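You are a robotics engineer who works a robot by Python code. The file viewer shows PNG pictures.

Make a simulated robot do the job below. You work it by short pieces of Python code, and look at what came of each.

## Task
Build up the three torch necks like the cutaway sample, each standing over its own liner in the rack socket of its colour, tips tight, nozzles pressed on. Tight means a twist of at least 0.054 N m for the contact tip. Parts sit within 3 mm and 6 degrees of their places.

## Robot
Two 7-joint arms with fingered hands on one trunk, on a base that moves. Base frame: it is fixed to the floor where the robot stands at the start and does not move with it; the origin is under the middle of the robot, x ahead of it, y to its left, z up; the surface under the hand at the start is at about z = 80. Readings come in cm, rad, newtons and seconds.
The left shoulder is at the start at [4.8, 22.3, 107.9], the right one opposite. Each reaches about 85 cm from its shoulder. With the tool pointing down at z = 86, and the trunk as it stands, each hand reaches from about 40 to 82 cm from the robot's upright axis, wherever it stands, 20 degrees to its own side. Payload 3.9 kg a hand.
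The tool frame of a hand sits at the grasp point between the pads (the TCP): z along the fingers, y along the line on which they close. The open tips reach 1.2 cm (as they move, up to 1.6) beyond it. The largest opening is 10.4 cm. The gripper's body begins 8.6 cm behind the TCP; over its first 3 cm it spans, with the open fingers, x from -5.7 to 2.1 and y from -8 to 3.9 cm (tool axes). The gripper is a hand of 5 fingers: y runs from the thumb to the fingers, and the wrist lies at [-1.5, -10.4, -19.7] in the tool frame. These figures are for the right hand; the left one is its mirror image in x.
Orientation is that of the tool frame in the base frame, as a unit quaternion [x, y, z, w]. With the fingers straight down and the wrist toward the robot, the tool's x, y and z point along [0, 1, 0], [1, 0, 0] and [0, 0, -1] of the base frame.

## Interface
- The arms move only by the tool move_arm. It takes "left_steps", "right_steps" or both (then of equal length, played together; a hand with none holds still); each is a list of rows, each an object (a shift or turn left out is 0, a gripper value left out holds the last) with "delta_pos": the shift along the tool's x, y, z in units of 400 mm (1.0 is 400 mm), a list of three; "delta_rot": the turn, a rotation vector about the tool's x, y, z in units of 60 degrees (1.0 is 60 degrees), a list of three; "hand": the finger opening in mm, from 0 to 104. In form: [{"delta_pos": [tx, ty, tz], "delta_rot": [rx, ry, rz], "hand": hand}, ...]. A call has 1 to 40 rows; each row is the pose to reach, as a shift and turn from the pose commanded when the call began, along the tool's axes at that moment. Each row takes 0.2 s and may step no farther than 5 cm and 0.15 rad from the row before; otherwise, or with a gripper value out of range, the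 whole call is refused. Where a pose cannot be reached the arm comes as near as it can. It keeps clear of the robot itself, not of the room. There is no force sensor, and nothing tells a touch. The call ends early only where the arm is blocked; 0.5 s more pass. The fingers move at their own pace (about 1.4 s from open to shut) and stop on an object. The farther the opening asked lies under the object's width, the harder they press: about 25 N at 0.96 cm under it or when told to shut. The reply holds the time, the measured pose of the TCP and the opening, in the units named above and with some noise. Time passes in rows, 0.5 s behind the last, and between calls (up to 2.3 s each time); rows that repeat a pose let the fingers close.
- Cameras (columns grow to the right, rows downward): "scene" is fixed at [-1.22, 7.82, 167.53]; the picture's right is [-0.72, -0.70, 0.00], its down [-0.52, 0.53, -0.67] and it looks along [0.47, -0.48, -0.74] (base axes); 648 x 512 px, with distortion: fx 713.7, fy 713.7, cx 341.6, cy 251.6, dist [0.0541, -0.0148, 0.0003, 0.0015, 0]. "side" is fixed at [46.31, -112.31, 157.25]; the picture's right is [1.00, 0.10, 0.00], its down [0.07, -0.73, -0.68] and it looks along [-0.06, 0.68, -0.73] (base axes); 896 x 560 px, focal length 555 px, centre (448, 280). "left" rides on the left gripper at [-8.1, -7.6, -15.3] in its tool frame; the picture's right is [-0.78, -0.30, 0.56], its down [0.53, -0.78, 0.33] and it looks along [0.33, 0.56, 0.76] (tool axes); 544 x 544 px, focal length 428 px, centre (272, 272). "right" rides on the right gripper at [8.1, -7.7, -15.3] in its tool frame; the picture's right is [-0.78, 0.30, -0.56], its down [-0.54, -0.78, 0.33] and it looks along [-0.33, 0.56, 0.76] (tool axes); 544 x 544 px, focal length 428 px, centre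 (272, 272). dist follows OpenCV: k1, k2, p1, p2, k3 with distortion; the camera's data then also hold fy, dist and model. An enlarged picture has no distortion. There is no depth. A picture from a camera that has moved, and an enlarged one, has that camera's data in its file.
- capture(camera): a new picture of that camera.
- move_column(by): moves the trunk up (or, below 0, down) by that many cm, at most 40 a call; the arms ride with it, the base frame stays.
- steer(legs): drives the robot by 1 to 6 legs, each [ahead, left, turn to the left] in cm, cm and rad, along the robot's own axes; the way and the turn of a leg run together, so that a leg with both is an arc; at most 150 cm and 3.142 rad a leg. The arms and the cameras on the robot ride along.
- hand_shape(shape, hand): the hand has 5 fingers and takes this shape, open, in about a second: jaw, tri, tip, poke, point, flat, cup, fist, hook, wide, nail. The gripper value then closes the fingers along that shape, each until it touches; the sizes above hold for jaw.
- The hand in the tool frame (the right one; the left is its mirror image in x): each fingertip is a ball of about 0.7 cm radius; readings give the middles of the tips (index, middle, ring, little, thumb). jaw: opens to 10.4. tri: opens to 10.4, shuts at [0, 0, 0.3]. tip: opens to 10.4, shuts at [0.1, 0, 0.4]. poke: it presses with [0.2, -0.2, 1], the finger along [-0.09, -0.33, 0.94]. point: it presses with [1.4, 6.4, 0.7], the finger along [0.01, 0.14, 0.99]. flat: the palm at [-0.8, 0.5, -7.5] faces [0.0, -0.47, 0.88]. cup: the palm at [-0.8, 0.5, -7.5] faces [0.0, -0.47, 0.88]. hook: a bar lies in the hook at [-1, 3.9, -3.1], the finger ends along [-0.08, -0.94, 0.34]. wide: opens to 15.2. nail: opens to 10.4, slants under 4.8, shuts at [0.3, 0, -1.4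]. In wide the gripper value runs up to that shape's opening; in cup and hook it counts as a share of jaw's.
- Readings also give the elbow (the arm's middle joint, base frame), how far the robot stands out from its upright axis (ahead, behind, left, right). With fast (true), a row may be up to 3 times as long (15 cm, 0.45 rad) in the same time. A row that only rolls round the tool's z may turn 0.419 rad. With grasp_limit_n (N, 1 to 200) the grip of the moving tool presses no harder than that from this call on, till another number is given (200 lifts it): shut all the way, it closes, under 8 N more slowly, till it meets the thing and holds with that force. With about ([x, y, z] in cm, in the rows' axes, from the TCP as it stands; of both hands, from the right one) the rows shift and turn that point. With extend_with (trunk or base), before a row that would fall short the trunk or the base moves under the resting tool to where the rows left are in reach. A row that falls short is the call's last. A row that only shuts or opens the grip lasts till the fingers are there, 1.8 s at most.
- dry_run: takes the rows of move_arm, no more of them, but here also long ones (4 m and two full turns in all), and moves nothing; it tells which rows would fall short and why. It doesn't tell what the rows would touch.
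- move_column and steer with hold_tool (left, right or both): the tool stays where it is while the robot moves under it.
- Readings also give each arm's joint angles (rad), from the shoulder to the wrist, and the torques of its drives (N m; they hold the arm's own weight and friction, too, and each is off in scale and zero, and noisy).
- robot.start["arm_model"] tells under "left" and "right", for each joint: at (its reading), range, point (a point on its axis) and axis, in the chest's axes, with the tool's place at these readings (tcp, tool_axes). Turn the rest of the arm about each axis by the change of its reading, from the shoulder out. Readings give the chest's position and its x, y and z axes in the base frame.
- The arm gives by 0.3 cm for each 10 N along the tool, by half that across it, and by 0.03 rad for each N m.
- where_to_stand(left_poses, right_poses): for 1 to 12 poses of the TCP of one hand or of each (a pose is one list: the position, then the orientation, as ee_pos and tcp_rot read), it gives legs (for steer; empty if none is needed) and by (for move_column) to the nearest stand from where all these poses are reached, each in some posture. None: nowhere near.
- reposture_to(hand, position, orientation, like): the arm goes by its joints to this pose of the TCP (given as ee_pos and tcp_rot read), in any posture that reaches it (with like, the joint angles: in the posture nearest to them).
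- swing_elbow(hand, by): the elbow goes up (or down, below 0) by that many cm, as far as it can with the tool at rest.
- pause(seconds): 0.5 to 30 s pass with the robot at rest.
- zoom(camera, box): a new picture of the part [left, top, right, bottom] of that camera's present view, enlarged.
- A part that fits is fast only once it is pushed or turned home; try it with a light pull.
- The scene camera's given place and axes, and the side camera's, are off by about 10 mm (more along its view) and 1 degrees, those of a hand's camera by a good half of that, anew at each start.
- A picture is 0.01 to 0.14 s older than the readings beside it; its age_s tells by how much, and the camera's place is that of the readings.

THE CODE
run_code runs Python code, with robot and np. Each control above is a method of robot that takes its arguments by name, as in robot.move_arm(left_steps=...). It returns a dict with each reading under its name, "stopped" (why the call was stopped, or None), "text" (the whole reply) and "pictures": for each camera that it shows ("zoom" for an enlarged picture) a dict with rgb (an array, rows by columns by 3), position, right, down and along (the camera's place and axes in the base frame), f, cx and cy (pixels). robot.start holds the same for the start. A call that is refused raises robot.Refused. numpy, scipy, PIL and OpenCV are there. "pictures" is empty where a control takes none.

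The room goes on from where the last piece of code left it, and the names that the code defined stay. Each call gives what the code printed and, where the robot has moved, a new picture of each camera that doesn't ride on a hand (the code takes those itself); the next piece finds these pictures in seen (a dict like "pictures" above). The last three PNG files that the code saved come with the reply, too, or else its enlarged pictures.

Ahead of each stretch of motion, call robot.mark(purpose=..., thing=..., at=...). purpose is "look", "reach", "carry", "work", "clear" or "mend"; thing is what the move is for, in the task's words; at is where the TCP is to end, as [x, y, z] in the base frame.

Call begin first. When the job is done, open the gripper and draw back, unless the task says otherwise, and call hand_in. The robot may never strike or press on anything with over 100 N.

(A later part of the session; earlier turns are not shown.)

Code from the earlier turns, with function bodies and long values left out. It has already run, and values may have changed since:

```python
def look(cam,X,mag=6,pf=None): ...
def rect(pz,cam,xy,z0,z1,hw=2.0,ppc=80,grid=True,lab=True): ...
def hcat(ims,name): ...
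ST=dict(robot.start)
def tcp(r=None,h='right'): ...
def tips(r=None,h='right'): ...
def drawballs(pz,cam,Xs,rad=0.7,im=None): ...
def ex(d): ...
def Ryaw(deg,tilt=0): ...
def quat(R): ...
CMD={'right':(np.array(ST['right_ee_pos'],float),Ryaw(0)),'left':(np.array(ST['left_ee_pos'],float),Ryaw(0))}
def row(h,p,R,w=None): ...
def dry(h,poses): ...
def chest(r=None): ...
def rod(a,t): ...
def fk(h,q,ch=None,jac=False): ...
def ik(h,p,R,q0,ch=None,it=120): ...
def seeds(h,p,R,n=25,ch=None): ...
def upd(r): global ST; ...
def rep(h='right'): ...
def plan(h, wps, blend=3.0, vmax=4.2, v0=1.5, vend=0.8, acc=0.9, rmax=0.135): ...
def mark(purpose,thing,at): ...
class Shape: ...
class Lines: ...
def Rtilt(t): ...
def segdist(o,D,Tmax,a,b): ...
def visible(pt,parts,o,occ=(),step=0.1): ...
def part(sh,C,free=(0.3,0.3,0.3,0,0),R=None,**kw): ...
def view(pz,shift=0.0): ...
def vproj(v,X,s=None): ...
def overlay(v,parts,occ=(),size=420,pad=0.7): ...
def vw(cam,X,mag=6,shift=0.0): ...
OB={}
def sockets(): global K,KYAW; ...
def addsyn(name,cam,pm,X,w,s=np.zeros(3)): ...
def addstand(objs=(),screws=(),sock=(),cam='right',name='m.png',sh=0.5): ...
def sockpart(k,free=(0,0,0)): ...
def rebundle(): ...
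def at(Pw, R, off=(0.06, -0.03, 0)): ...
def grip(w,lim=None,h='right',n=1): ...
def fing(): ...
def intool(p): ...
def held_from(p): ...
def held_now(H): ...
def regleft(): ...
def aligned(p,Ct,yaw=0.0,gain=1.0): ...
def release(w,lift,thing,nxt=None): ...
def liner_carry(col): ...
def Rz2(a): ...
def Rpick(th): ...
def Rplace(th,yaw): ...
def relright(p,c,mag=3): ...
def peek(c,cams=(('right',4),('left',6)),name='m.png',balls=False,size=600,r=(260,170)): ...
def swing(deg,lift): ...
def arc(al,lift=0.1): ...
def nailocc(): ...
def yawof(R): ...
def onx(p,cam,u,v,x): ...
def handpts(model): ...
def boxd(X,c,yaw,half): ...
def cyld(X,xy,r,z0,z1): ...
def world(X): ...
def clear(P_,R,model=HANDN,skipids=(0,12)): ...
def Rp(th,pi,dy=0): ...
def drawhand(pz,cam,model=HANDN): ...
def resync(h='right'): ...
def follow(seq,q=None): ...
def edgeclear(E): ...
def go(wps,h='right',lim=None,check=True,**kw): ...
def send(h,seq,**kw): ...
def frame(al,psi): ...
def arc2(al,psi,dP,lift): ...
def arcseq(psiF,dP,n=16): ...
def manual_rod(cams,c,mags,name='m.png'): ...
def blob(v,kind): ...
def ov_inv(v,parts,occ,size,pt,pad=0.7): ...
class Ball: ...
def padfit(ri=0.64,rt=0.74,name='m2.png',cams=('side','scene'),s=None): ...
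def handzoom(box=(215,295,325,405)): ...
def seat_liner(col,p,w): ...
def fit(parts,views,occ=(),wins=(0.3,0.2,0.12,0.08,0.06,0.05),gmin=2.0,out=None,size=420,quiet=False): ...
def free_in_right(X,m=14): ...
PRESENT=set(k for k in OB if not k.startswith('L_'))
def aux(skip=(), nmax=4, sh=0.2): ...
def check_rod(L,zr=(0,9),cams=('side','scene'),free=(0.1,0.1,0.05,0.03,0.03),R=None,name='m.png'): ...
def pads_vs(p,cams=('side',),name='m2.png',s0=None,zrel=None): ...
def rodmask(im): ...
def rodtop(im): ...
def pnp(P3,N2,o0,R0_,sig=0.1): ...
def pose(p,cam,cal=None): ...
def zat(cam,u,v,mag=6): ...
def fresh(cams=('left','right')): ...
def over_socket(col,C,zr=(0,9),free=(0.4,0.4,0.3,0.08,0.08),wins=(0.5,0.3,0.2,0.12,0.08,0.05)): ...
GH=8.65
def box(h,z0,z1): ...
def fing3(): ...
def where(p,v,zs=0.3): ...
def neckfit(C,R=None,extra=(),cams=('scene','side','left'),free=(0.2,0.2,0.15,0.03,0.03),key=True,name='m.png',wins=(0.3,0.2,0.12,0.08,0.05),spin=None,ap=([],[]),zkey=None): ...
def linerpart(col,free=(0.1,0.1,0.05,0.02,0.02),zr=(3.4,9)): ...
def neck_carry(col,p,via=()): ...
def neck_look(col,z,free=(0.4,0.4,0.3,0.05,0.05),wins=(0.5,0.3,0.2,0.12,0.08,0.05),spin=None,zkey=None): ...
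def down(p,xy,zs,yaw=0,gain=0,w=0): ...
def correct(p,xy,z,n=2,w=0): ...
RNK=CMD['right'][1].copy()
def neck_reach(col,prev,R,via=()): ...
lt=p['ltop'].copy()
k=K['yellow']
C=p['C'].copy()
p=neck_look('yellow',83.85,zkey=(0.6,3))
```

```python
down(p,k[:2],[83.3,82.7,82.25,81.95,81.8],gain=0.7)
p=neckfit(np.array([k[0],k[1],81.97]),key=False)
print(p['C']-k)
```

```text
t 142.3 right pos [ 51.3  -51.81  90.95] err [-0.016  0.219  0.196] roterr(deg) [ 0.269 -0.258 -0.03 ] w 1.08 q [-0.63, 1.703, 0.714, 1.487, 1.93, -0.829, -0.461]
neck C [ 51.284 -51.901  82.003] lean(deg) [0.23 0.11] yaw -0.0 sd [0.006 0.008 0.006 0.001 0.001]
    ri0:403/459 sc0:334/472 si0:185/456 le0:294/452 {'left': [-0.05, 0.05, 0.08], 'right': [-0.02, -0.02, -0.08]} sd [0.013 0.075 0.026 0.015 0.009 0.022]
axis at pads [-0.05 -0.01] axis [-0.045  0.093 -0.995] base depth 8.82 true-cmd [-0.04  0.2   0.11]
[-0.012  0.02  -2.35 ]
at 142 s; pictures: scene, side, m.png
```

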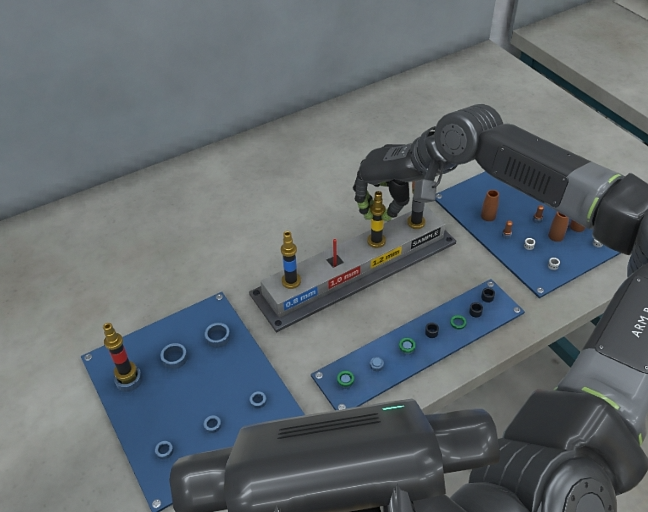

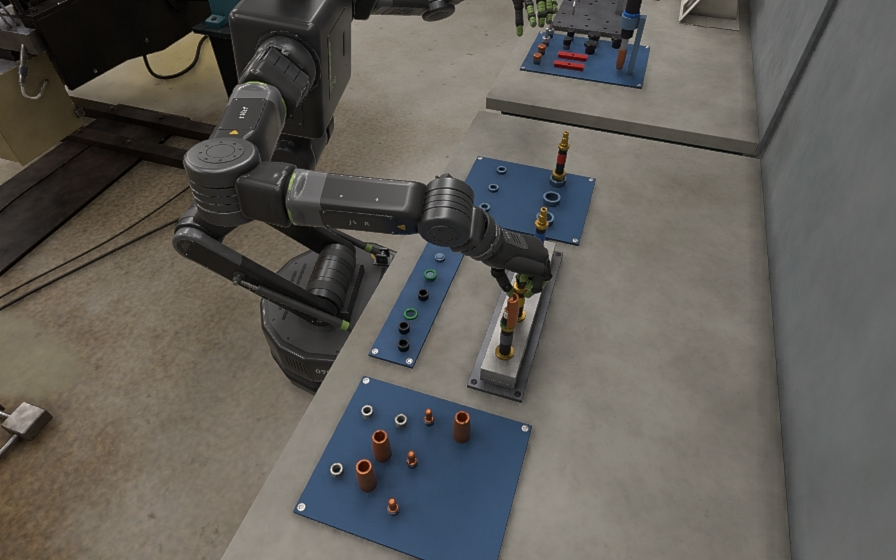

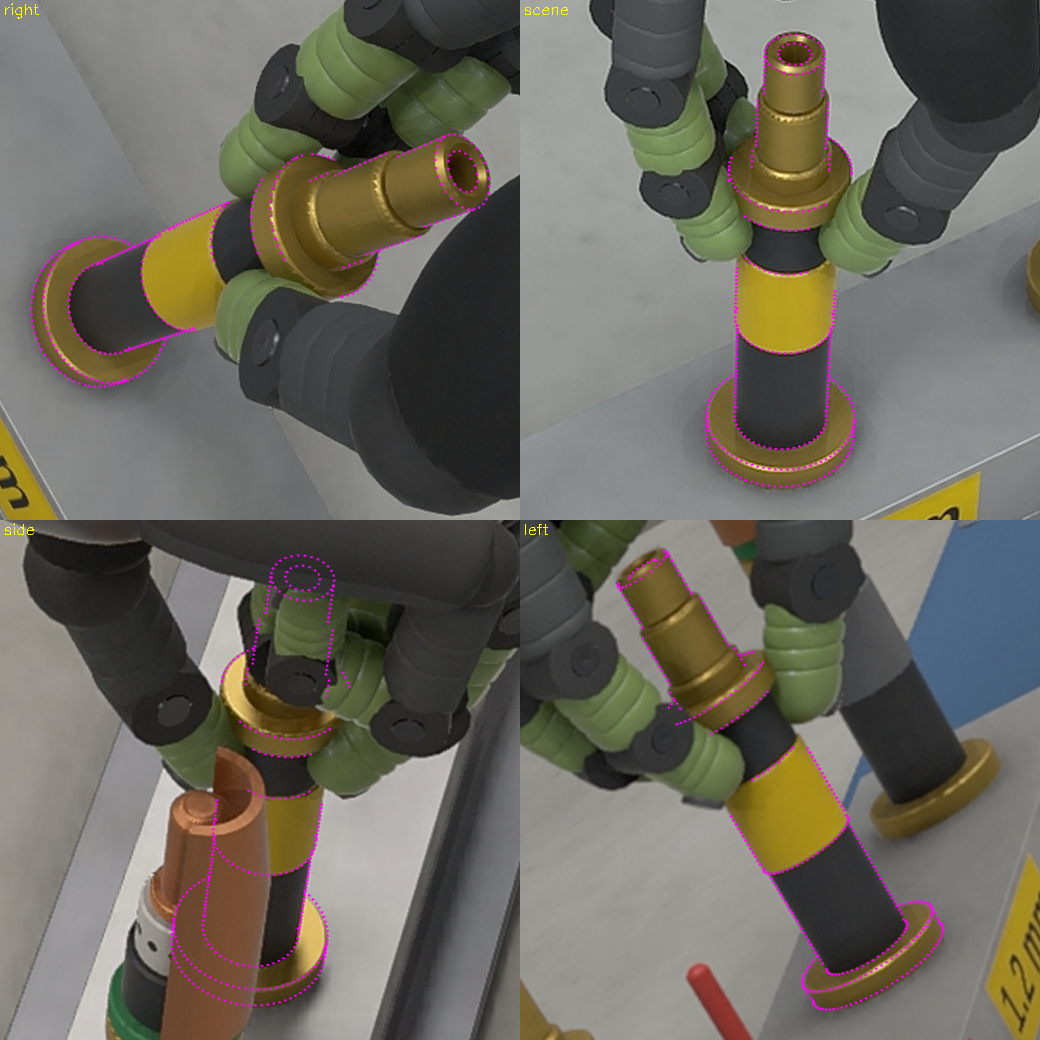

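```python
NK={'blue':np.array([K['blue'][0],K['blue'][1],82.0]),'yellow':p['C'].copy()}
N=OB['N_red']; tg=at(N+[0,0,GH],RNK,(-0.05,0.15,0.3)); c0,Rn=CMD['right']
print(dry('right',[(c0+[0,0,7.5],Rn),(tg+[0,0,8],RNK),(tg,RNK),(tg+[0,0,4.5],RNK)]))
seq=plan('right',[(c0+[0,0,7.5],Rn,38),(tg+[0,0,8],RNK,38),(tg,RNK,35)],blend=2.5,v0=1.0,vend=0.5,acc=0.7)
print(dry('right',[(a,b) for a,b,c in seq]))
for q_,E in list(follow(seq))[::3]: print(np.round(q_,2),np.round(E,1))
print([j['range'] for j in robot.start['arm_model']['right']['joints']] if 'joints' in robot.start['arm_model']['right'] else robot.start['arm_model']['right'].keys())
```

```text
right hand would fall short: row 3 (row 3: joint 1, 2 at its end (1 is at the shoulder); short by 1.0 cm and 0.0 rad; another posture of the arm reaches the last pose; with extend_with the robot looks for a place from which the rows are in reach)
right fingertips at the last pose, as now bent (base frame): [[60.2, -8.0, 93.8], [60.8, -9.8, 93.9], [59.4, -11.5, 100.9], [59.7, -12.7, 101.4], [58.2, -9.7, 93.9]]
right hand would fall short: row 18, 19 (row 18: joint 1, 2 at its end (1 is at the shoulder); short by 1.2 cm and 0.0 rad; another posture of the arm reaches the last pose; with extend_with the robot looks for a place from which the rows are in reach)
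right fingertips at the last pose, as now bent (base frame): [[60.3, -7.9, 89.3], [60.8, -9.8, 89.4], [59.5, -11.5, 96.4], [59.7, -12.7, 97.0], [58.2, -9.7, 89.4]]
[-0.62  1.71  0.72  1.47  1.94 -0.85 -0.47] [ 10.  -54.4 111.2]
[-0.52  1.76  0.77  1.49  1.9  -0.98 -0.35] [ 10.6 -54.  113.2]
[-0.55  1.94  0.74  1.72  1.76 -0.83  0.07] [ 14.2 -52.2 117.1]
[-0.62  2.23  0.75  1.8   1.64 -0.71  0.48] [ 20.4 -47.2 122.4]
[-0.71  2.55  0.82  1.74  1.58 -0.68  0.8 ] [ 26.6 -39.  125.7]
[-0.98  2.57  1.06  1.69  1.31 -0.82  0.97] [ 30.7 -38.5 119.9]
[-1.11  2.57  1.14  1.7   1.18 -0.86  1.01] [ 32.  -38.4 116.5]
dict_keys(['at', 'range', 'point', 'axis', 'slides', 'tcp', 'tool_axes'])
at 142 s; pictures: scene, side
```

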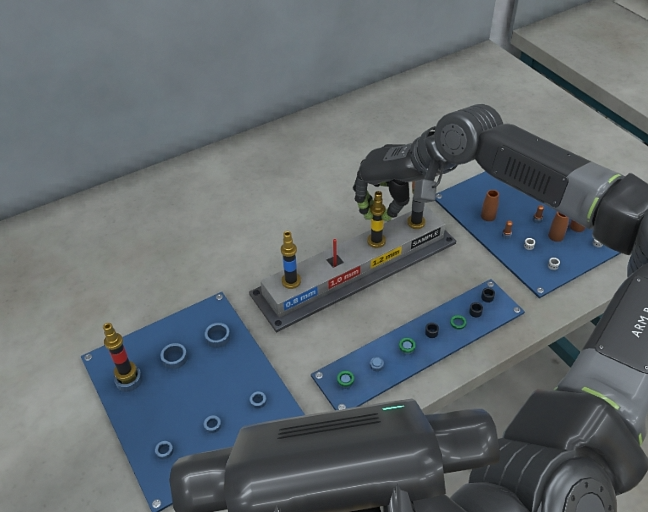

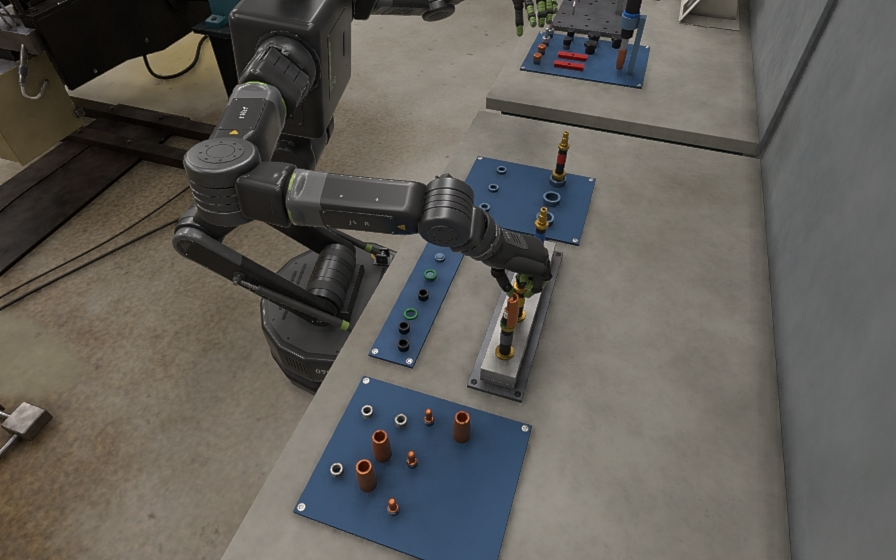

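```python
print(robot.start['arm_model']['right']['range'])
for dy in (6,10,15,20,25):
    R_=rod([0,0,1],np.radians(dy))@RNK; tg=at(N+[0,0,GH],R_,(-0.05,0.15,0.3))
    seq=plan('right',[(c0+[0,0,7.5],Rn,38),(tg+[0,0,8],R_,38),(tg,R_,35)],blend=2.5,v0=1.0,vend=0.5,acc=0.7)
    print(dy,dry('right',[(a,b) for a,b,c in seq]+[(tg-[0,0,0.8],R_)]).split('\n')[0], np.round(list(follow(seq))[-1][0],2))
```

```text
[[-1.15192, 2.96706], [-0.40143, 2.56563], [-2.56563, 2.56563], [0.03491, 2.51327], [-2.86234, 2.86234], [-2.00713, 2.00713], [-3.00197, 3.00197]]
6 every row is in reach [-1.07  2.57  1.08  1.68  1.27 -0.75  0.87]
10 every row is in reach [-1.05  2.57  1.05  1.67  1.34 -0.68  0.76]
15 every row is in reach [-1.03  2.57  1.01  1.65  1.45 -0.61  0.6 ]
20 every row is in reach [-1.02  2.57  0.98  1.63  1.59 -0.56  0.41]
25 every row is in reach [-1.02  2.57  0.97  1.6   1.74 -0.52  0.2 ]
at 142 s; pictures: scene, side
```

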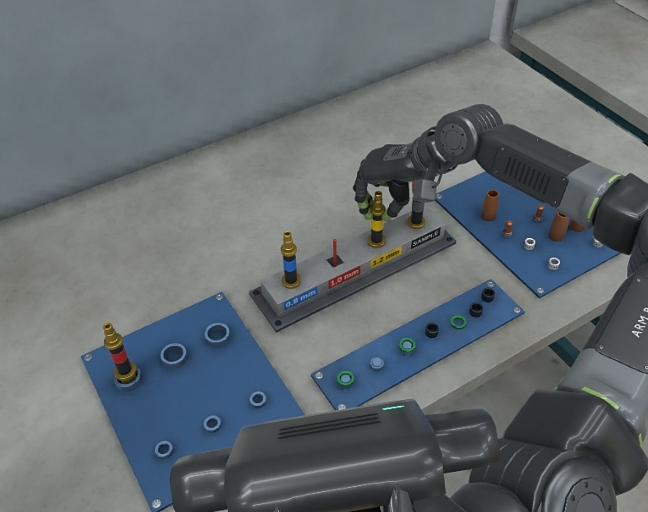

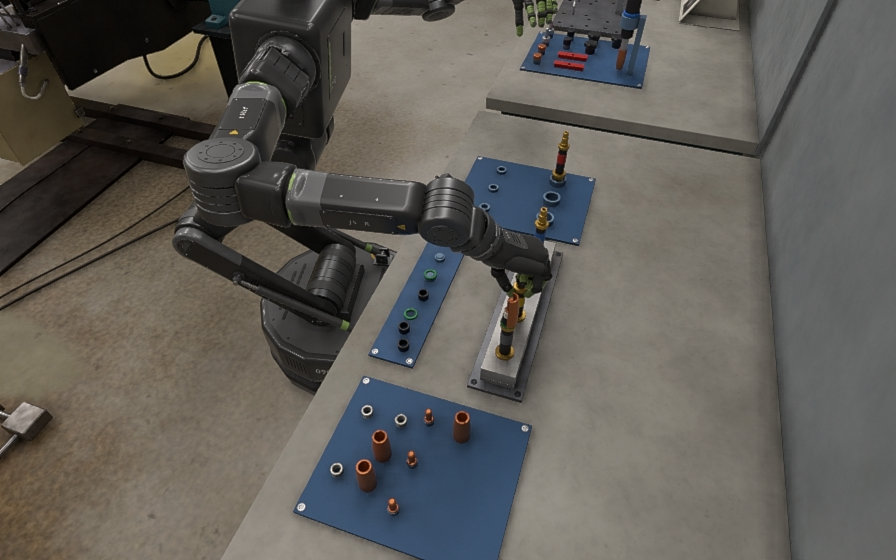

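```python
RNR=rod([0,0,1],np.radians(14))@RNK
pad=neck_reach('red','yellow torch neck',RNR)
```

```text
t 143.8 right pos [ 51.27 -51.84  90.83] err [-0.046  0.189  0.076] roterr(deg) [ 0.328 -0.161  0.132] w 3.68 q [-0.632, 1.702, 0.714, 1.491, 1.927, -0.827, -0.461]
t 148.7 right pos [59.5  -9.22 89.71] err [-0.022  0.105  0.056] roterr(deg) [ 0.112 -0.084  0.168] w 3.51 q [-1.075, 2.559, 1.082, 1.66, 1.395, -0.668, 0.63]
[31.42, -38.76, 117.22]
    ri0:501/566 {'right': [0.17, -0.02, -0.1]} sd [0.014 0.004 0.018]
axis at pads [-0.04 -0.02] axis [-0.057  0.062 -0.996] base depth 8.87 true-cmd [ 0.15  0.08 -0.04]
at 149 s; pictures: scene, side, m2.png
```

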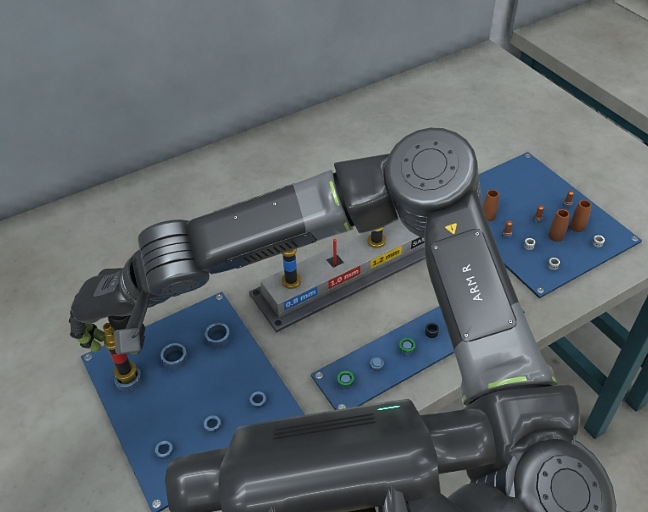

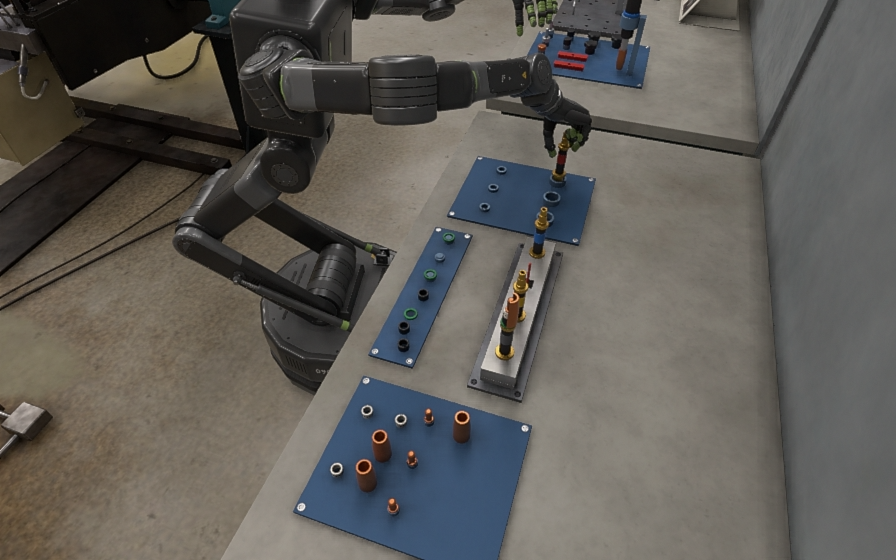

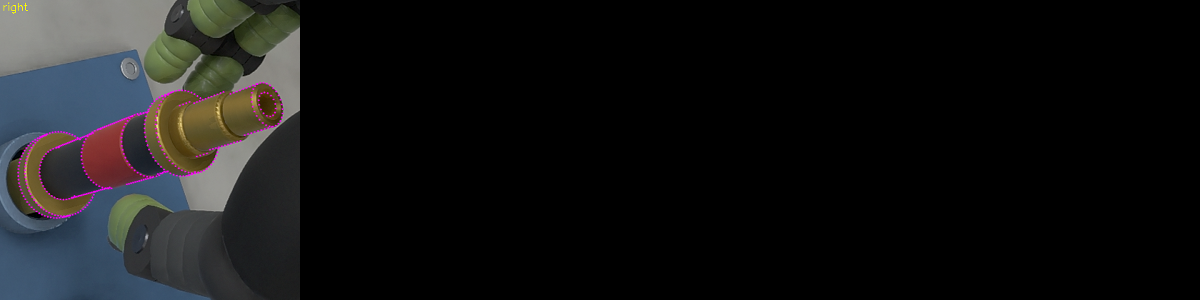

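```python
grip(0,12); fresh(); print(ST['right_fingertips'])
p=neckfit(OB['N_red'],key=False)
```

```text
t 150.5 right pos [59.56 -9.17 89.73] err [0.038 0.155 0.076] roterr(deg) [0.065 0.071 0.165] w 1.47 q [-1.077, 2.559, 1.08, 1.662, 1.391, -0.668, 0.632]
[[0.88, 1.29, 0.38], [-0.89, 1.21, 0.34], [-2.41, -0.75, -6.17], [-3.47, -0.83, -6.72], [-0.02, -1.38, 0.16]]
neck C [59.698 -9.279 80.661] lean(deg) [ 0.18 -0.08] yaw 0.0 sd [0.006 0.005 0.006 0.001 0.001]
    ri0:399/457 sc0:316/467 si0:273/476 le0:405/457 {'left': [0.08, 0.0, -0.11], 'right': [0.22, -0.18, -0.09]} sd [0.024 0.04  0.032 0.016 0.006 0.023]
axis at pads [ 0.1  -0.03] axis [-0.059  0.062 -0.996] base depth 8.94 true-cmd [ 0.26 -0.03 -0.02]
at 150 s; pictures: scene, side, m.png
```

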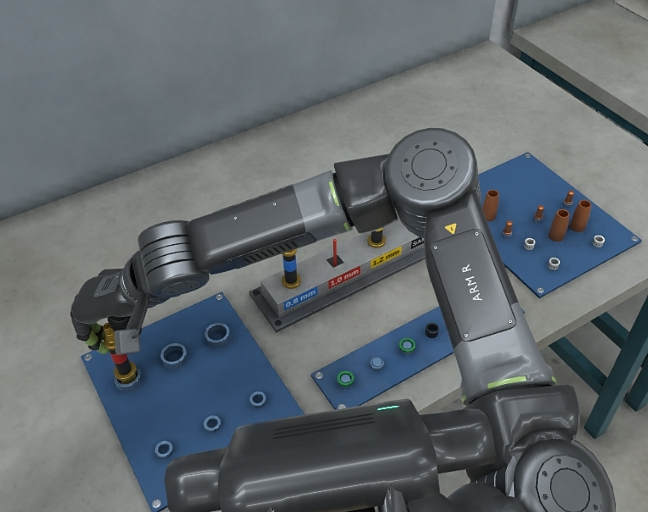

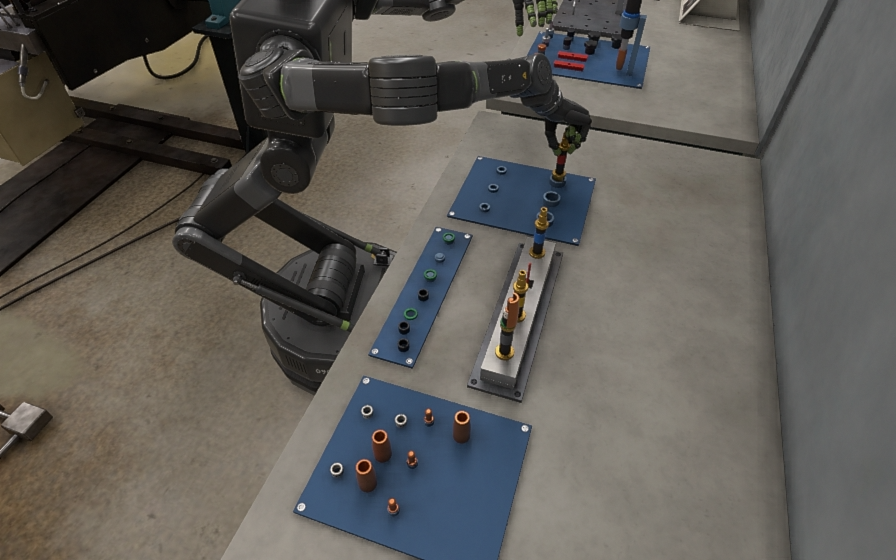

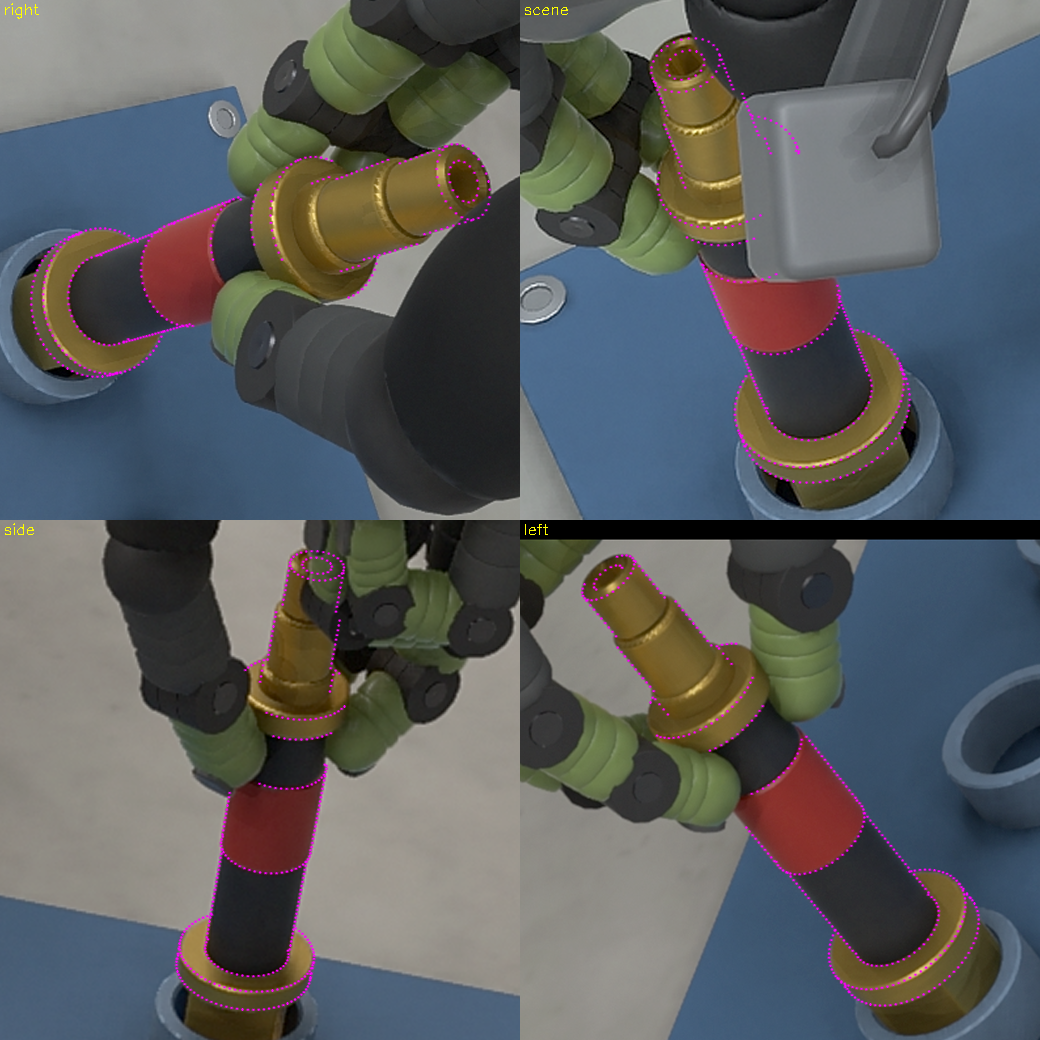

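```python
PRESENT.discard('N_red')
p=neck_carry('red',p,via=[(51,-29,91.0),(49.2,-40,91.5)])
```

```text
t 154.6 right pos [ 52.6  -44.37  98.99] err [-0.219 -0.207  0.048] roterr(deg) [ 0.243 -0.058  0.017] w 1.48 q [-0.719, 1.833, 1.011, 1.494, 2.007, -1.058, -0.511]
[[1.0, 1.12, 0.25], [-0.89, 1.21, 0.34], [-2.5, -0.55, -6.43], [-3.68, -0.59, -6.88], [-0.02, -1.38, 0.16]]
neck C [ 52.844 -44.422  90.038] lean(deg) [0.14 0.37] yaw -0.0 sd [0.003 0.005 0.005 0.    0.001]
key C [ 52.844 -44.422  90.038] lean(deg) [0.14 0.37] yaw -13.2 sd [0.003]
liner C [ 52.995 -44.136  81.096] lean(deg) [-0.08  0.43] yaw 0.0 sd [0.016 0.025 0.021 0.003 0.004]
    ri0:345/455 ri1:57/77 ri2:78/79 ri3:65/89 sc0:367/464 sc1:39/100 sc2:78/78 sc3:98/106 si0:297/481 si1:64/95 si2:49/78 si3:94/98 le0:315/435 le1:82/108 le2:60/78 le3:103/110 {'left': [-0.08, 0.24, 0.13], 'right': [-0.07, 0.04, 0.03]} sd [0.01  0.048 0.017 0.013 0.004 0.019]
axis at pads [-0.2   0.24] axis [-0.054  0.071 -0.996] base depth 8.98 true-cmd [-0.29 -0.17  0.08]
base-socket [-0.18  -0.292  5.684] key yaw -0.67
liner top-socket [-0.04   0.055  4.992]
at 155 s; pictures: scene, side, m.png
```

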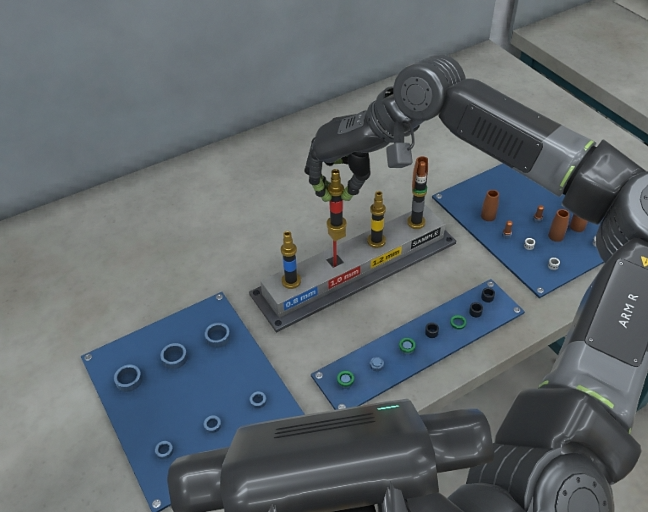

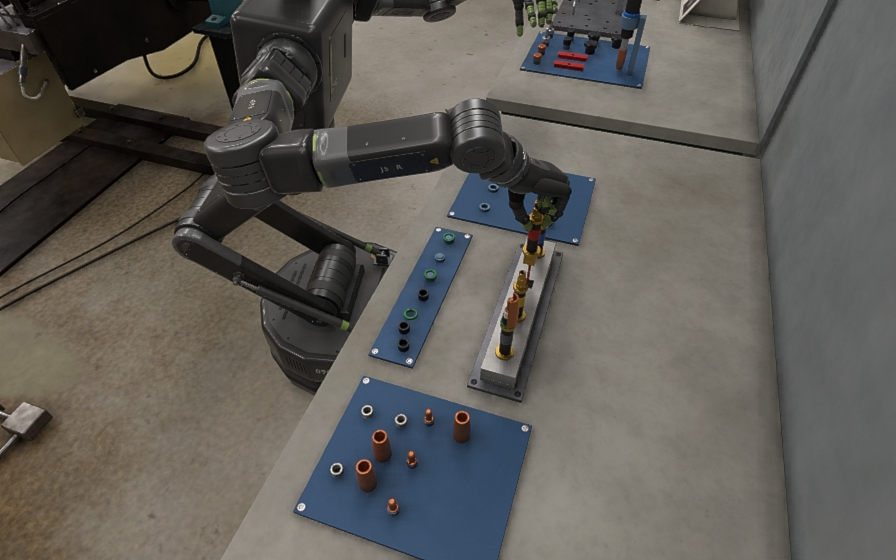

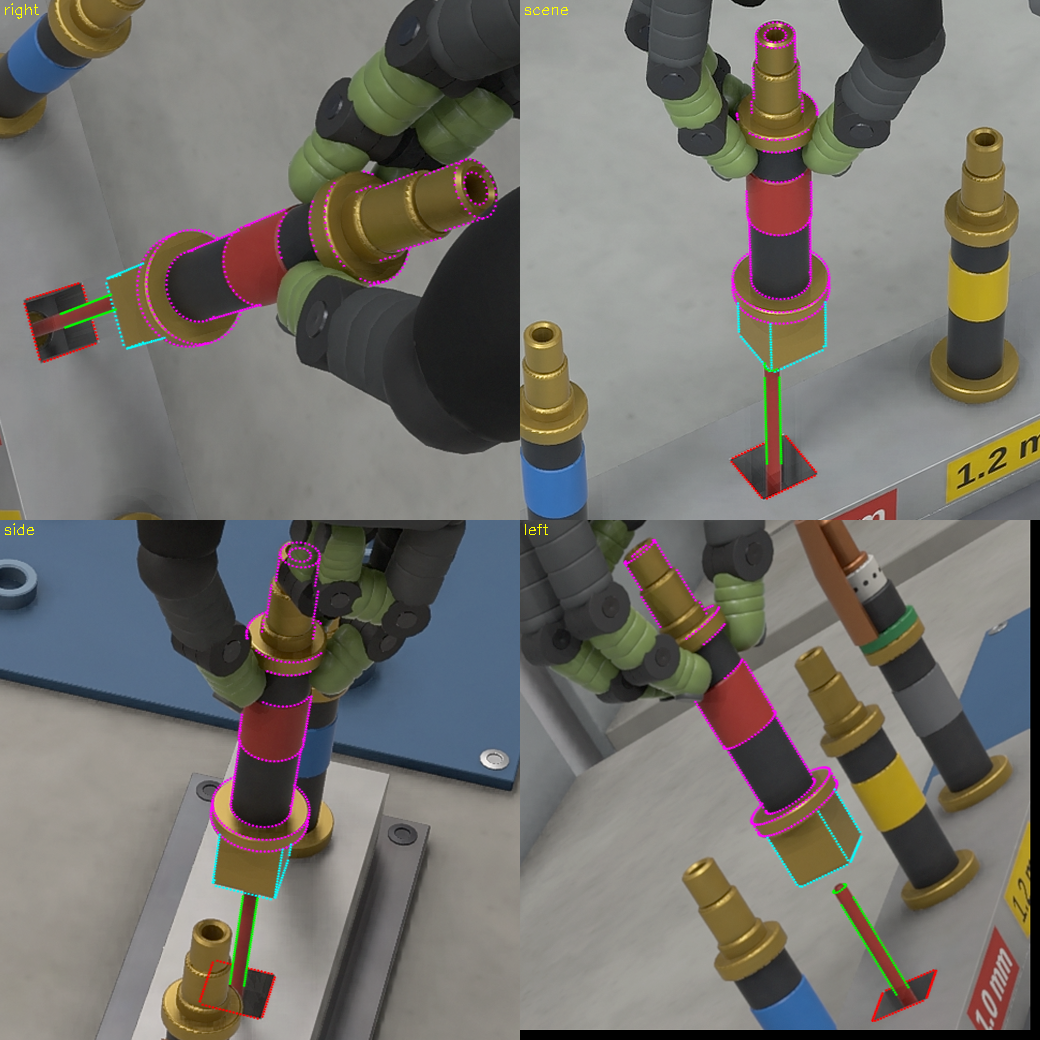

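```python
lt=p['ltop'].copy(); k=K['red']
correct(p,lt[:2],89.62)
p=neck_look('red',89.6); print(p['C']-lt)
```

```text
t 156.0 right pos [ 52.65 -43.9   98.54] err [-0.286 -0.027  0.014] roterr(deg) [ 0.357 -0.183 -0.062] w 1.35 q [-0.728, 1.829, 1.007, 1.51, 2.012, -1.037, -0.515]
neck C [ 53.013 -43.804  89.599] lean(deg) [-0.5  -0.44] yaw -0.0 sd [0.004 0.005 0.005 0.001 0.001]
key C [ 53.013 -43.804  89.599] lean(deg) [-0.5  -0.44] yaw -12.0 sd [0.004]
liner C [ 52.996 -44.11   81.133] lean(deg) [-0.11  0.31] yaw 0.0 sd [0.017 0.024 0.024 0.003 0.004]
    ri0:298/461 ri1:55/76 ri2:69/79 ri3:58/80 sc0:347/464 sc1:47/100 sc2:78/78 sc3:94/94 si0:315/480 si1:59/94 si2:47/78 si3:95/100 le0:322/437 le1:58/107 le2:65/78 le3:101/108 {'left': [-0.09, 0.24, 0.15], 'right': [-0.09, -0.1, 0.1]} sd [0.01  0.049 0.018 0.013 0.005 0.02 ]
axis at pads [-0.09  0.37] axis [-0.055  0.062 -0.997] base depth 9.04 true-cmd [-0.38 -0.13  0.11]
base-socket [-0.011  0.325  5.245] key yaw 0.53
liner top-socket [-0.043  0.064  5.029]
[0.029 0.27  0.253]
at 156 s; pictures: scene, side, m.png
```

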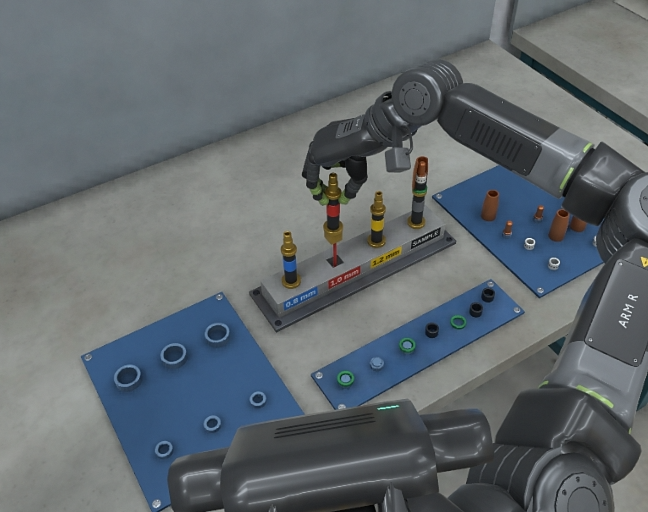

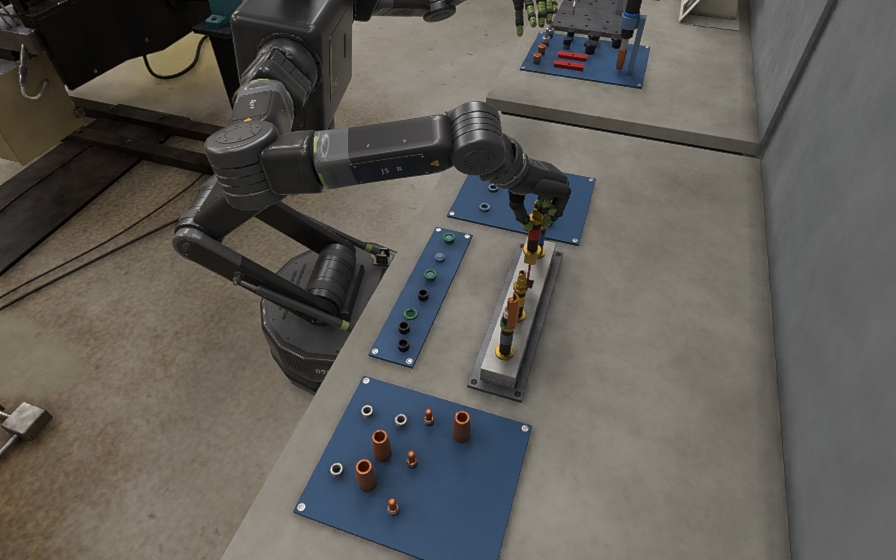

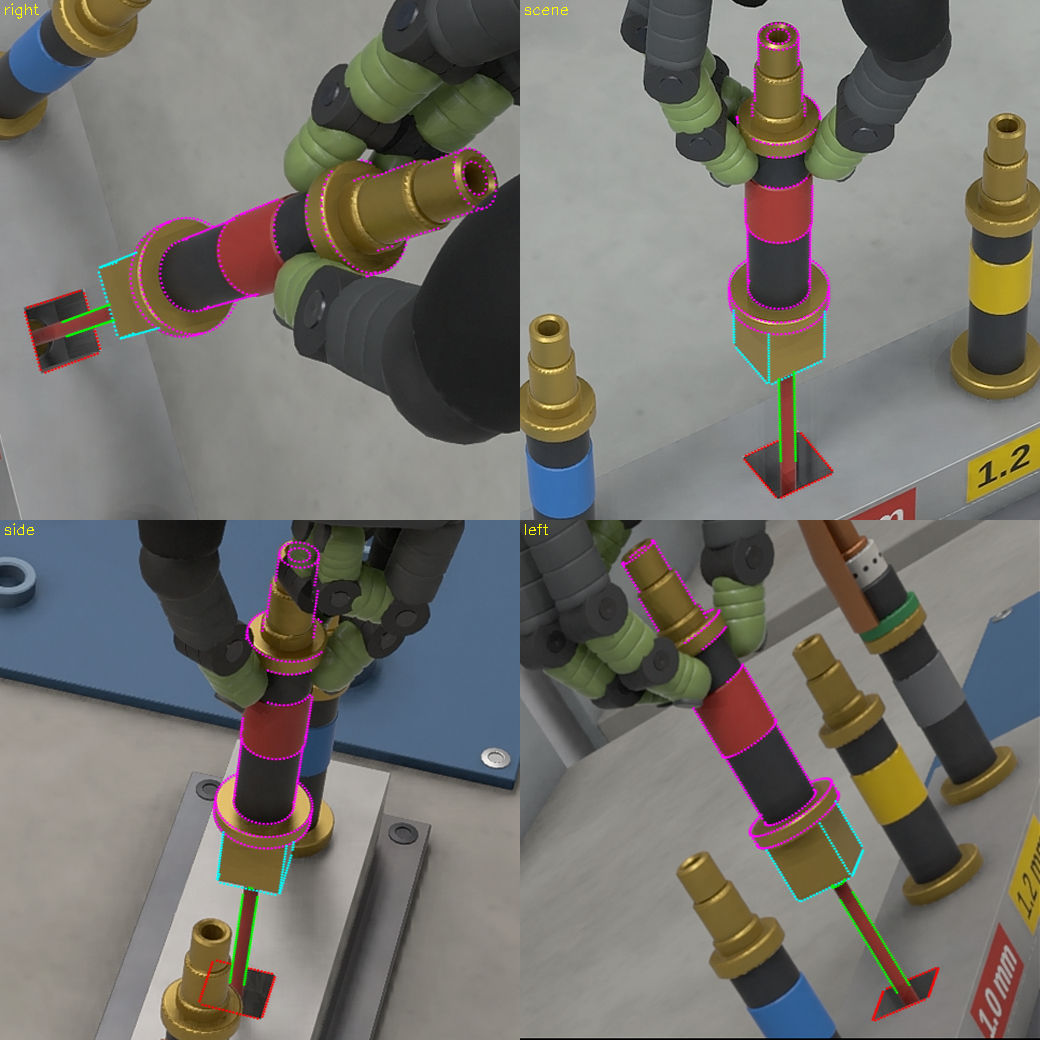

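```python
lt=(lt+p['ltop'])/2; C=p['C']
send('right',[aligned(p,[C[0]+(lt[0]-C[0])*g*0.65,C[1]+(lt[1]-C[1])*g*0.65,89.55],0,0.6*g)+(0,) for g in (0.5,1)]); fresh()
p=neck_look('red',89.55); print(p['C']-lt)
```

```text
t 156.6 right pos [ 52.69 -43.94  98.49] err [-0.272  0.065  0.012] roterr(deg) [ 0.321 -0.065 -0.078] w 1.35 q [-0.73, 1.836, 1.005, 1.503, 2.012, -1.042, -0.515]
neck C [ 53.028 -43.934  89.567] lean(deg) [-0.4  0.3] yaw 0.0 sd [0.004 0.005 0.005 0.001 0.001]
key C [ 53.028 -43.934  89.567] lean(deg) [-0.4  0.3] yaw -12.6 sd [0.004]
liner C [ 53.    -44.133  81.045] lean(deg) [-0.12  0.41] yaw 0.0 sd [0.017 0.03  0.029 0.003 0.005]
    ri0:328/461 ri1:65/77 ri2:60/78 ri3:76/82 sc0:328/468 sc1:76/100 sc2:78/78 sc3:92/95 si0:279/480 si1:50/95 si2:45/78 si3:97/98 le0:320/438 le1:63/107 le2:62/78 le3:100/110 {'left': [-0.09, 0.21, 0.14], 'right': [0.02, -0.03, 0.02]} sd [0.01  0.049 0.018 0.012 0.005 0.019]
axis at pads [-0.06  0.24] axis [-0.046  0.062 -0.997] base depth 8.94 true-cmd [-0.25  0.03  0.03]
base-socket [0.004 0.195 5.213] key yaw -0.09
liner top-socket [-0.041  0.055  4.941]
[0.045 0.136 0.202]
at 157 s; pictures: scene, side, m.png
```

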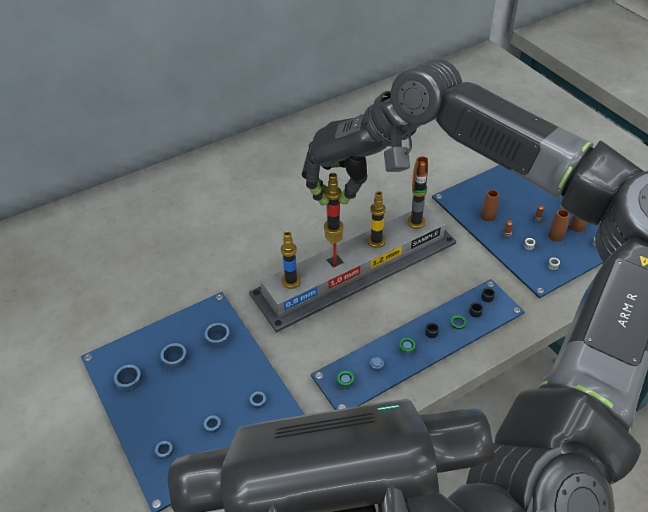

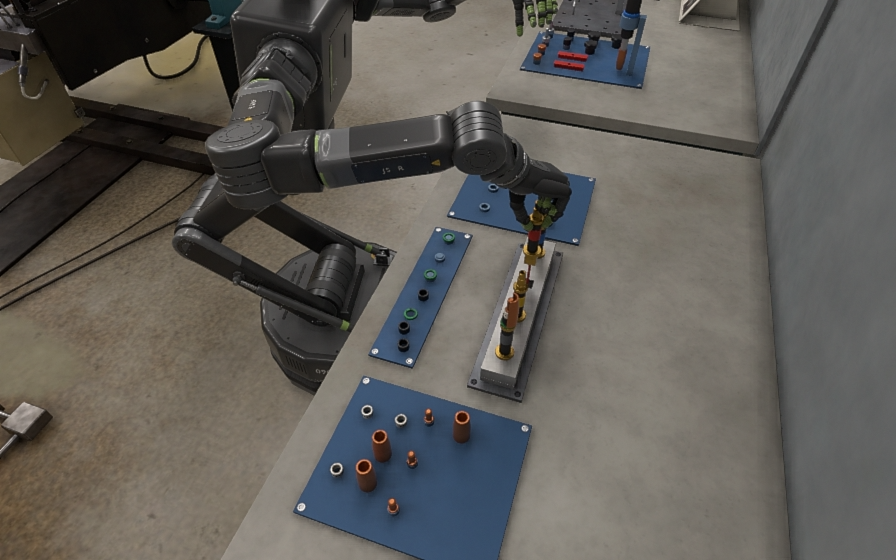

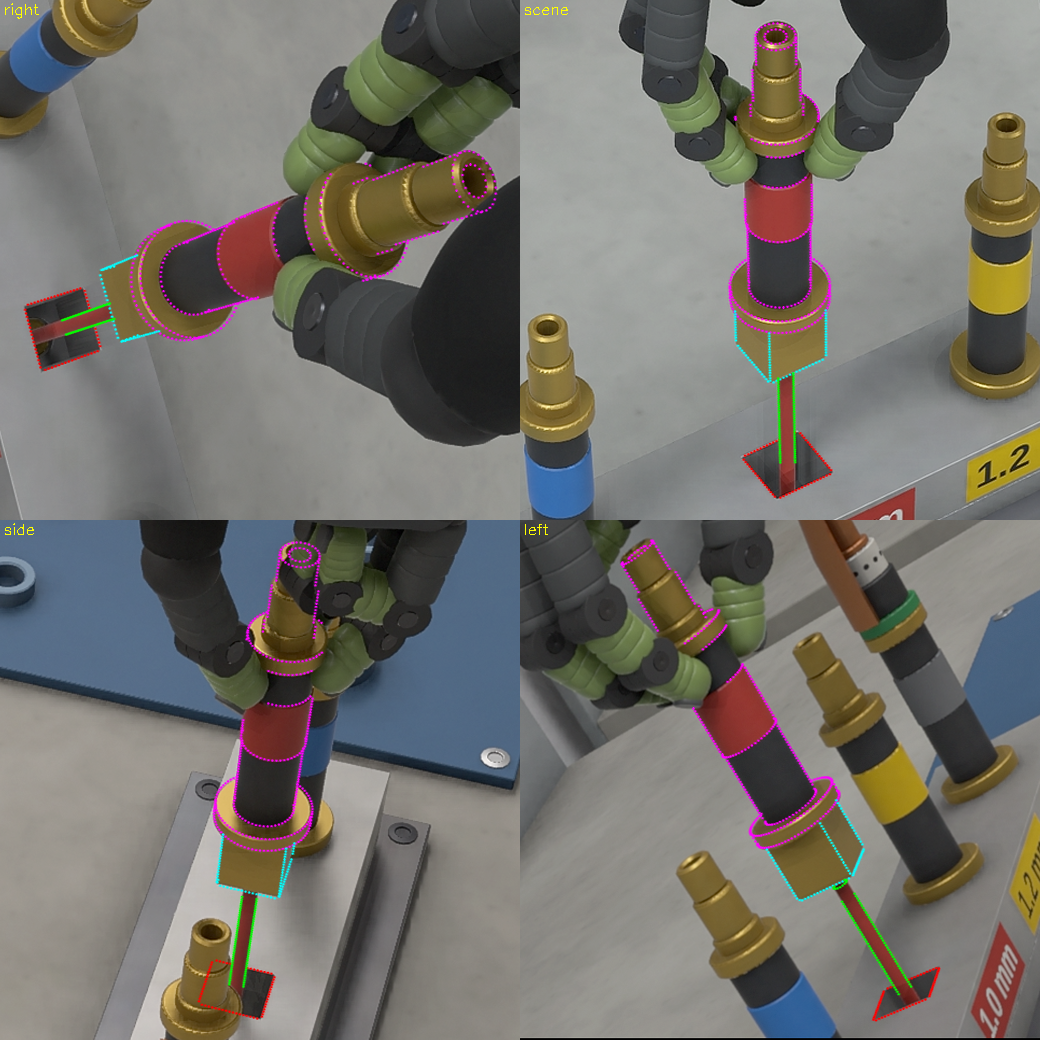

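```python
mark('work','red torch neck',CMD['right'][0]-[0,0,7.7])
down(p,lt[:2]+[0.0,0.02],[89.5,89.42,89.25,89.0,88.7,88.3],yaw=0,gain=0.3)
p=neck_look('red',88.3)
```

```text
t 158.2 right pos [ 52.93 -44.05  97.24] err [-0.006  0.085  0.029] roterr(deg) [ 0.232 -0.186 -0.078] w 1.31 q [-0.747, 1.829, 0.993, 1.508, 2.012, -1.014, -0.527]
neck C [ 53.095 -44.275  88.288] lean(deg) [-0.32  1.58] yaw 0.0 sd [0.003 0.005 0.005 0.    0.001]
key C [ 53.095 -44.275  88.288] lean(deg) [-0.32  1.58] yaw -13.1 sd [0.004]
liner C [ 53.002 -44.155  81.09 ] lean(deg) [0.23 0.07] yaw -0.0 sd [0.024 0.035 0.05  0.004 0.007]
    ri0:350/474 ri1:60/82 ri2:67/78 ri3:32/54 sc0:380/483 sc1:30/99 sc2:77/78 sc3:64/68 si0:300/471 si1:71/95 si2:50/79 si3:55/68 le0:335/455 le1:66/107 le2:67/78 le3:80/83 {'left': [-0.09, 0.25, 0.15], 'right': [-0.07, -0.09, 0.07]} sd [0.01  0.048 0.017 0.013 0.004 0.019]
axis at pads [-0.    0.19] axis [-0.028  0.076 -0.997] base depth 9.01 true-cmd [-0.07 -0.    0.1 ]
base-socket [ 0.071 -0.145  3.934] key yaw -0.58
liner top-socket [ 0.011 -0.016  4.986]
at 158 s; pictures: scene, side, m.png
```

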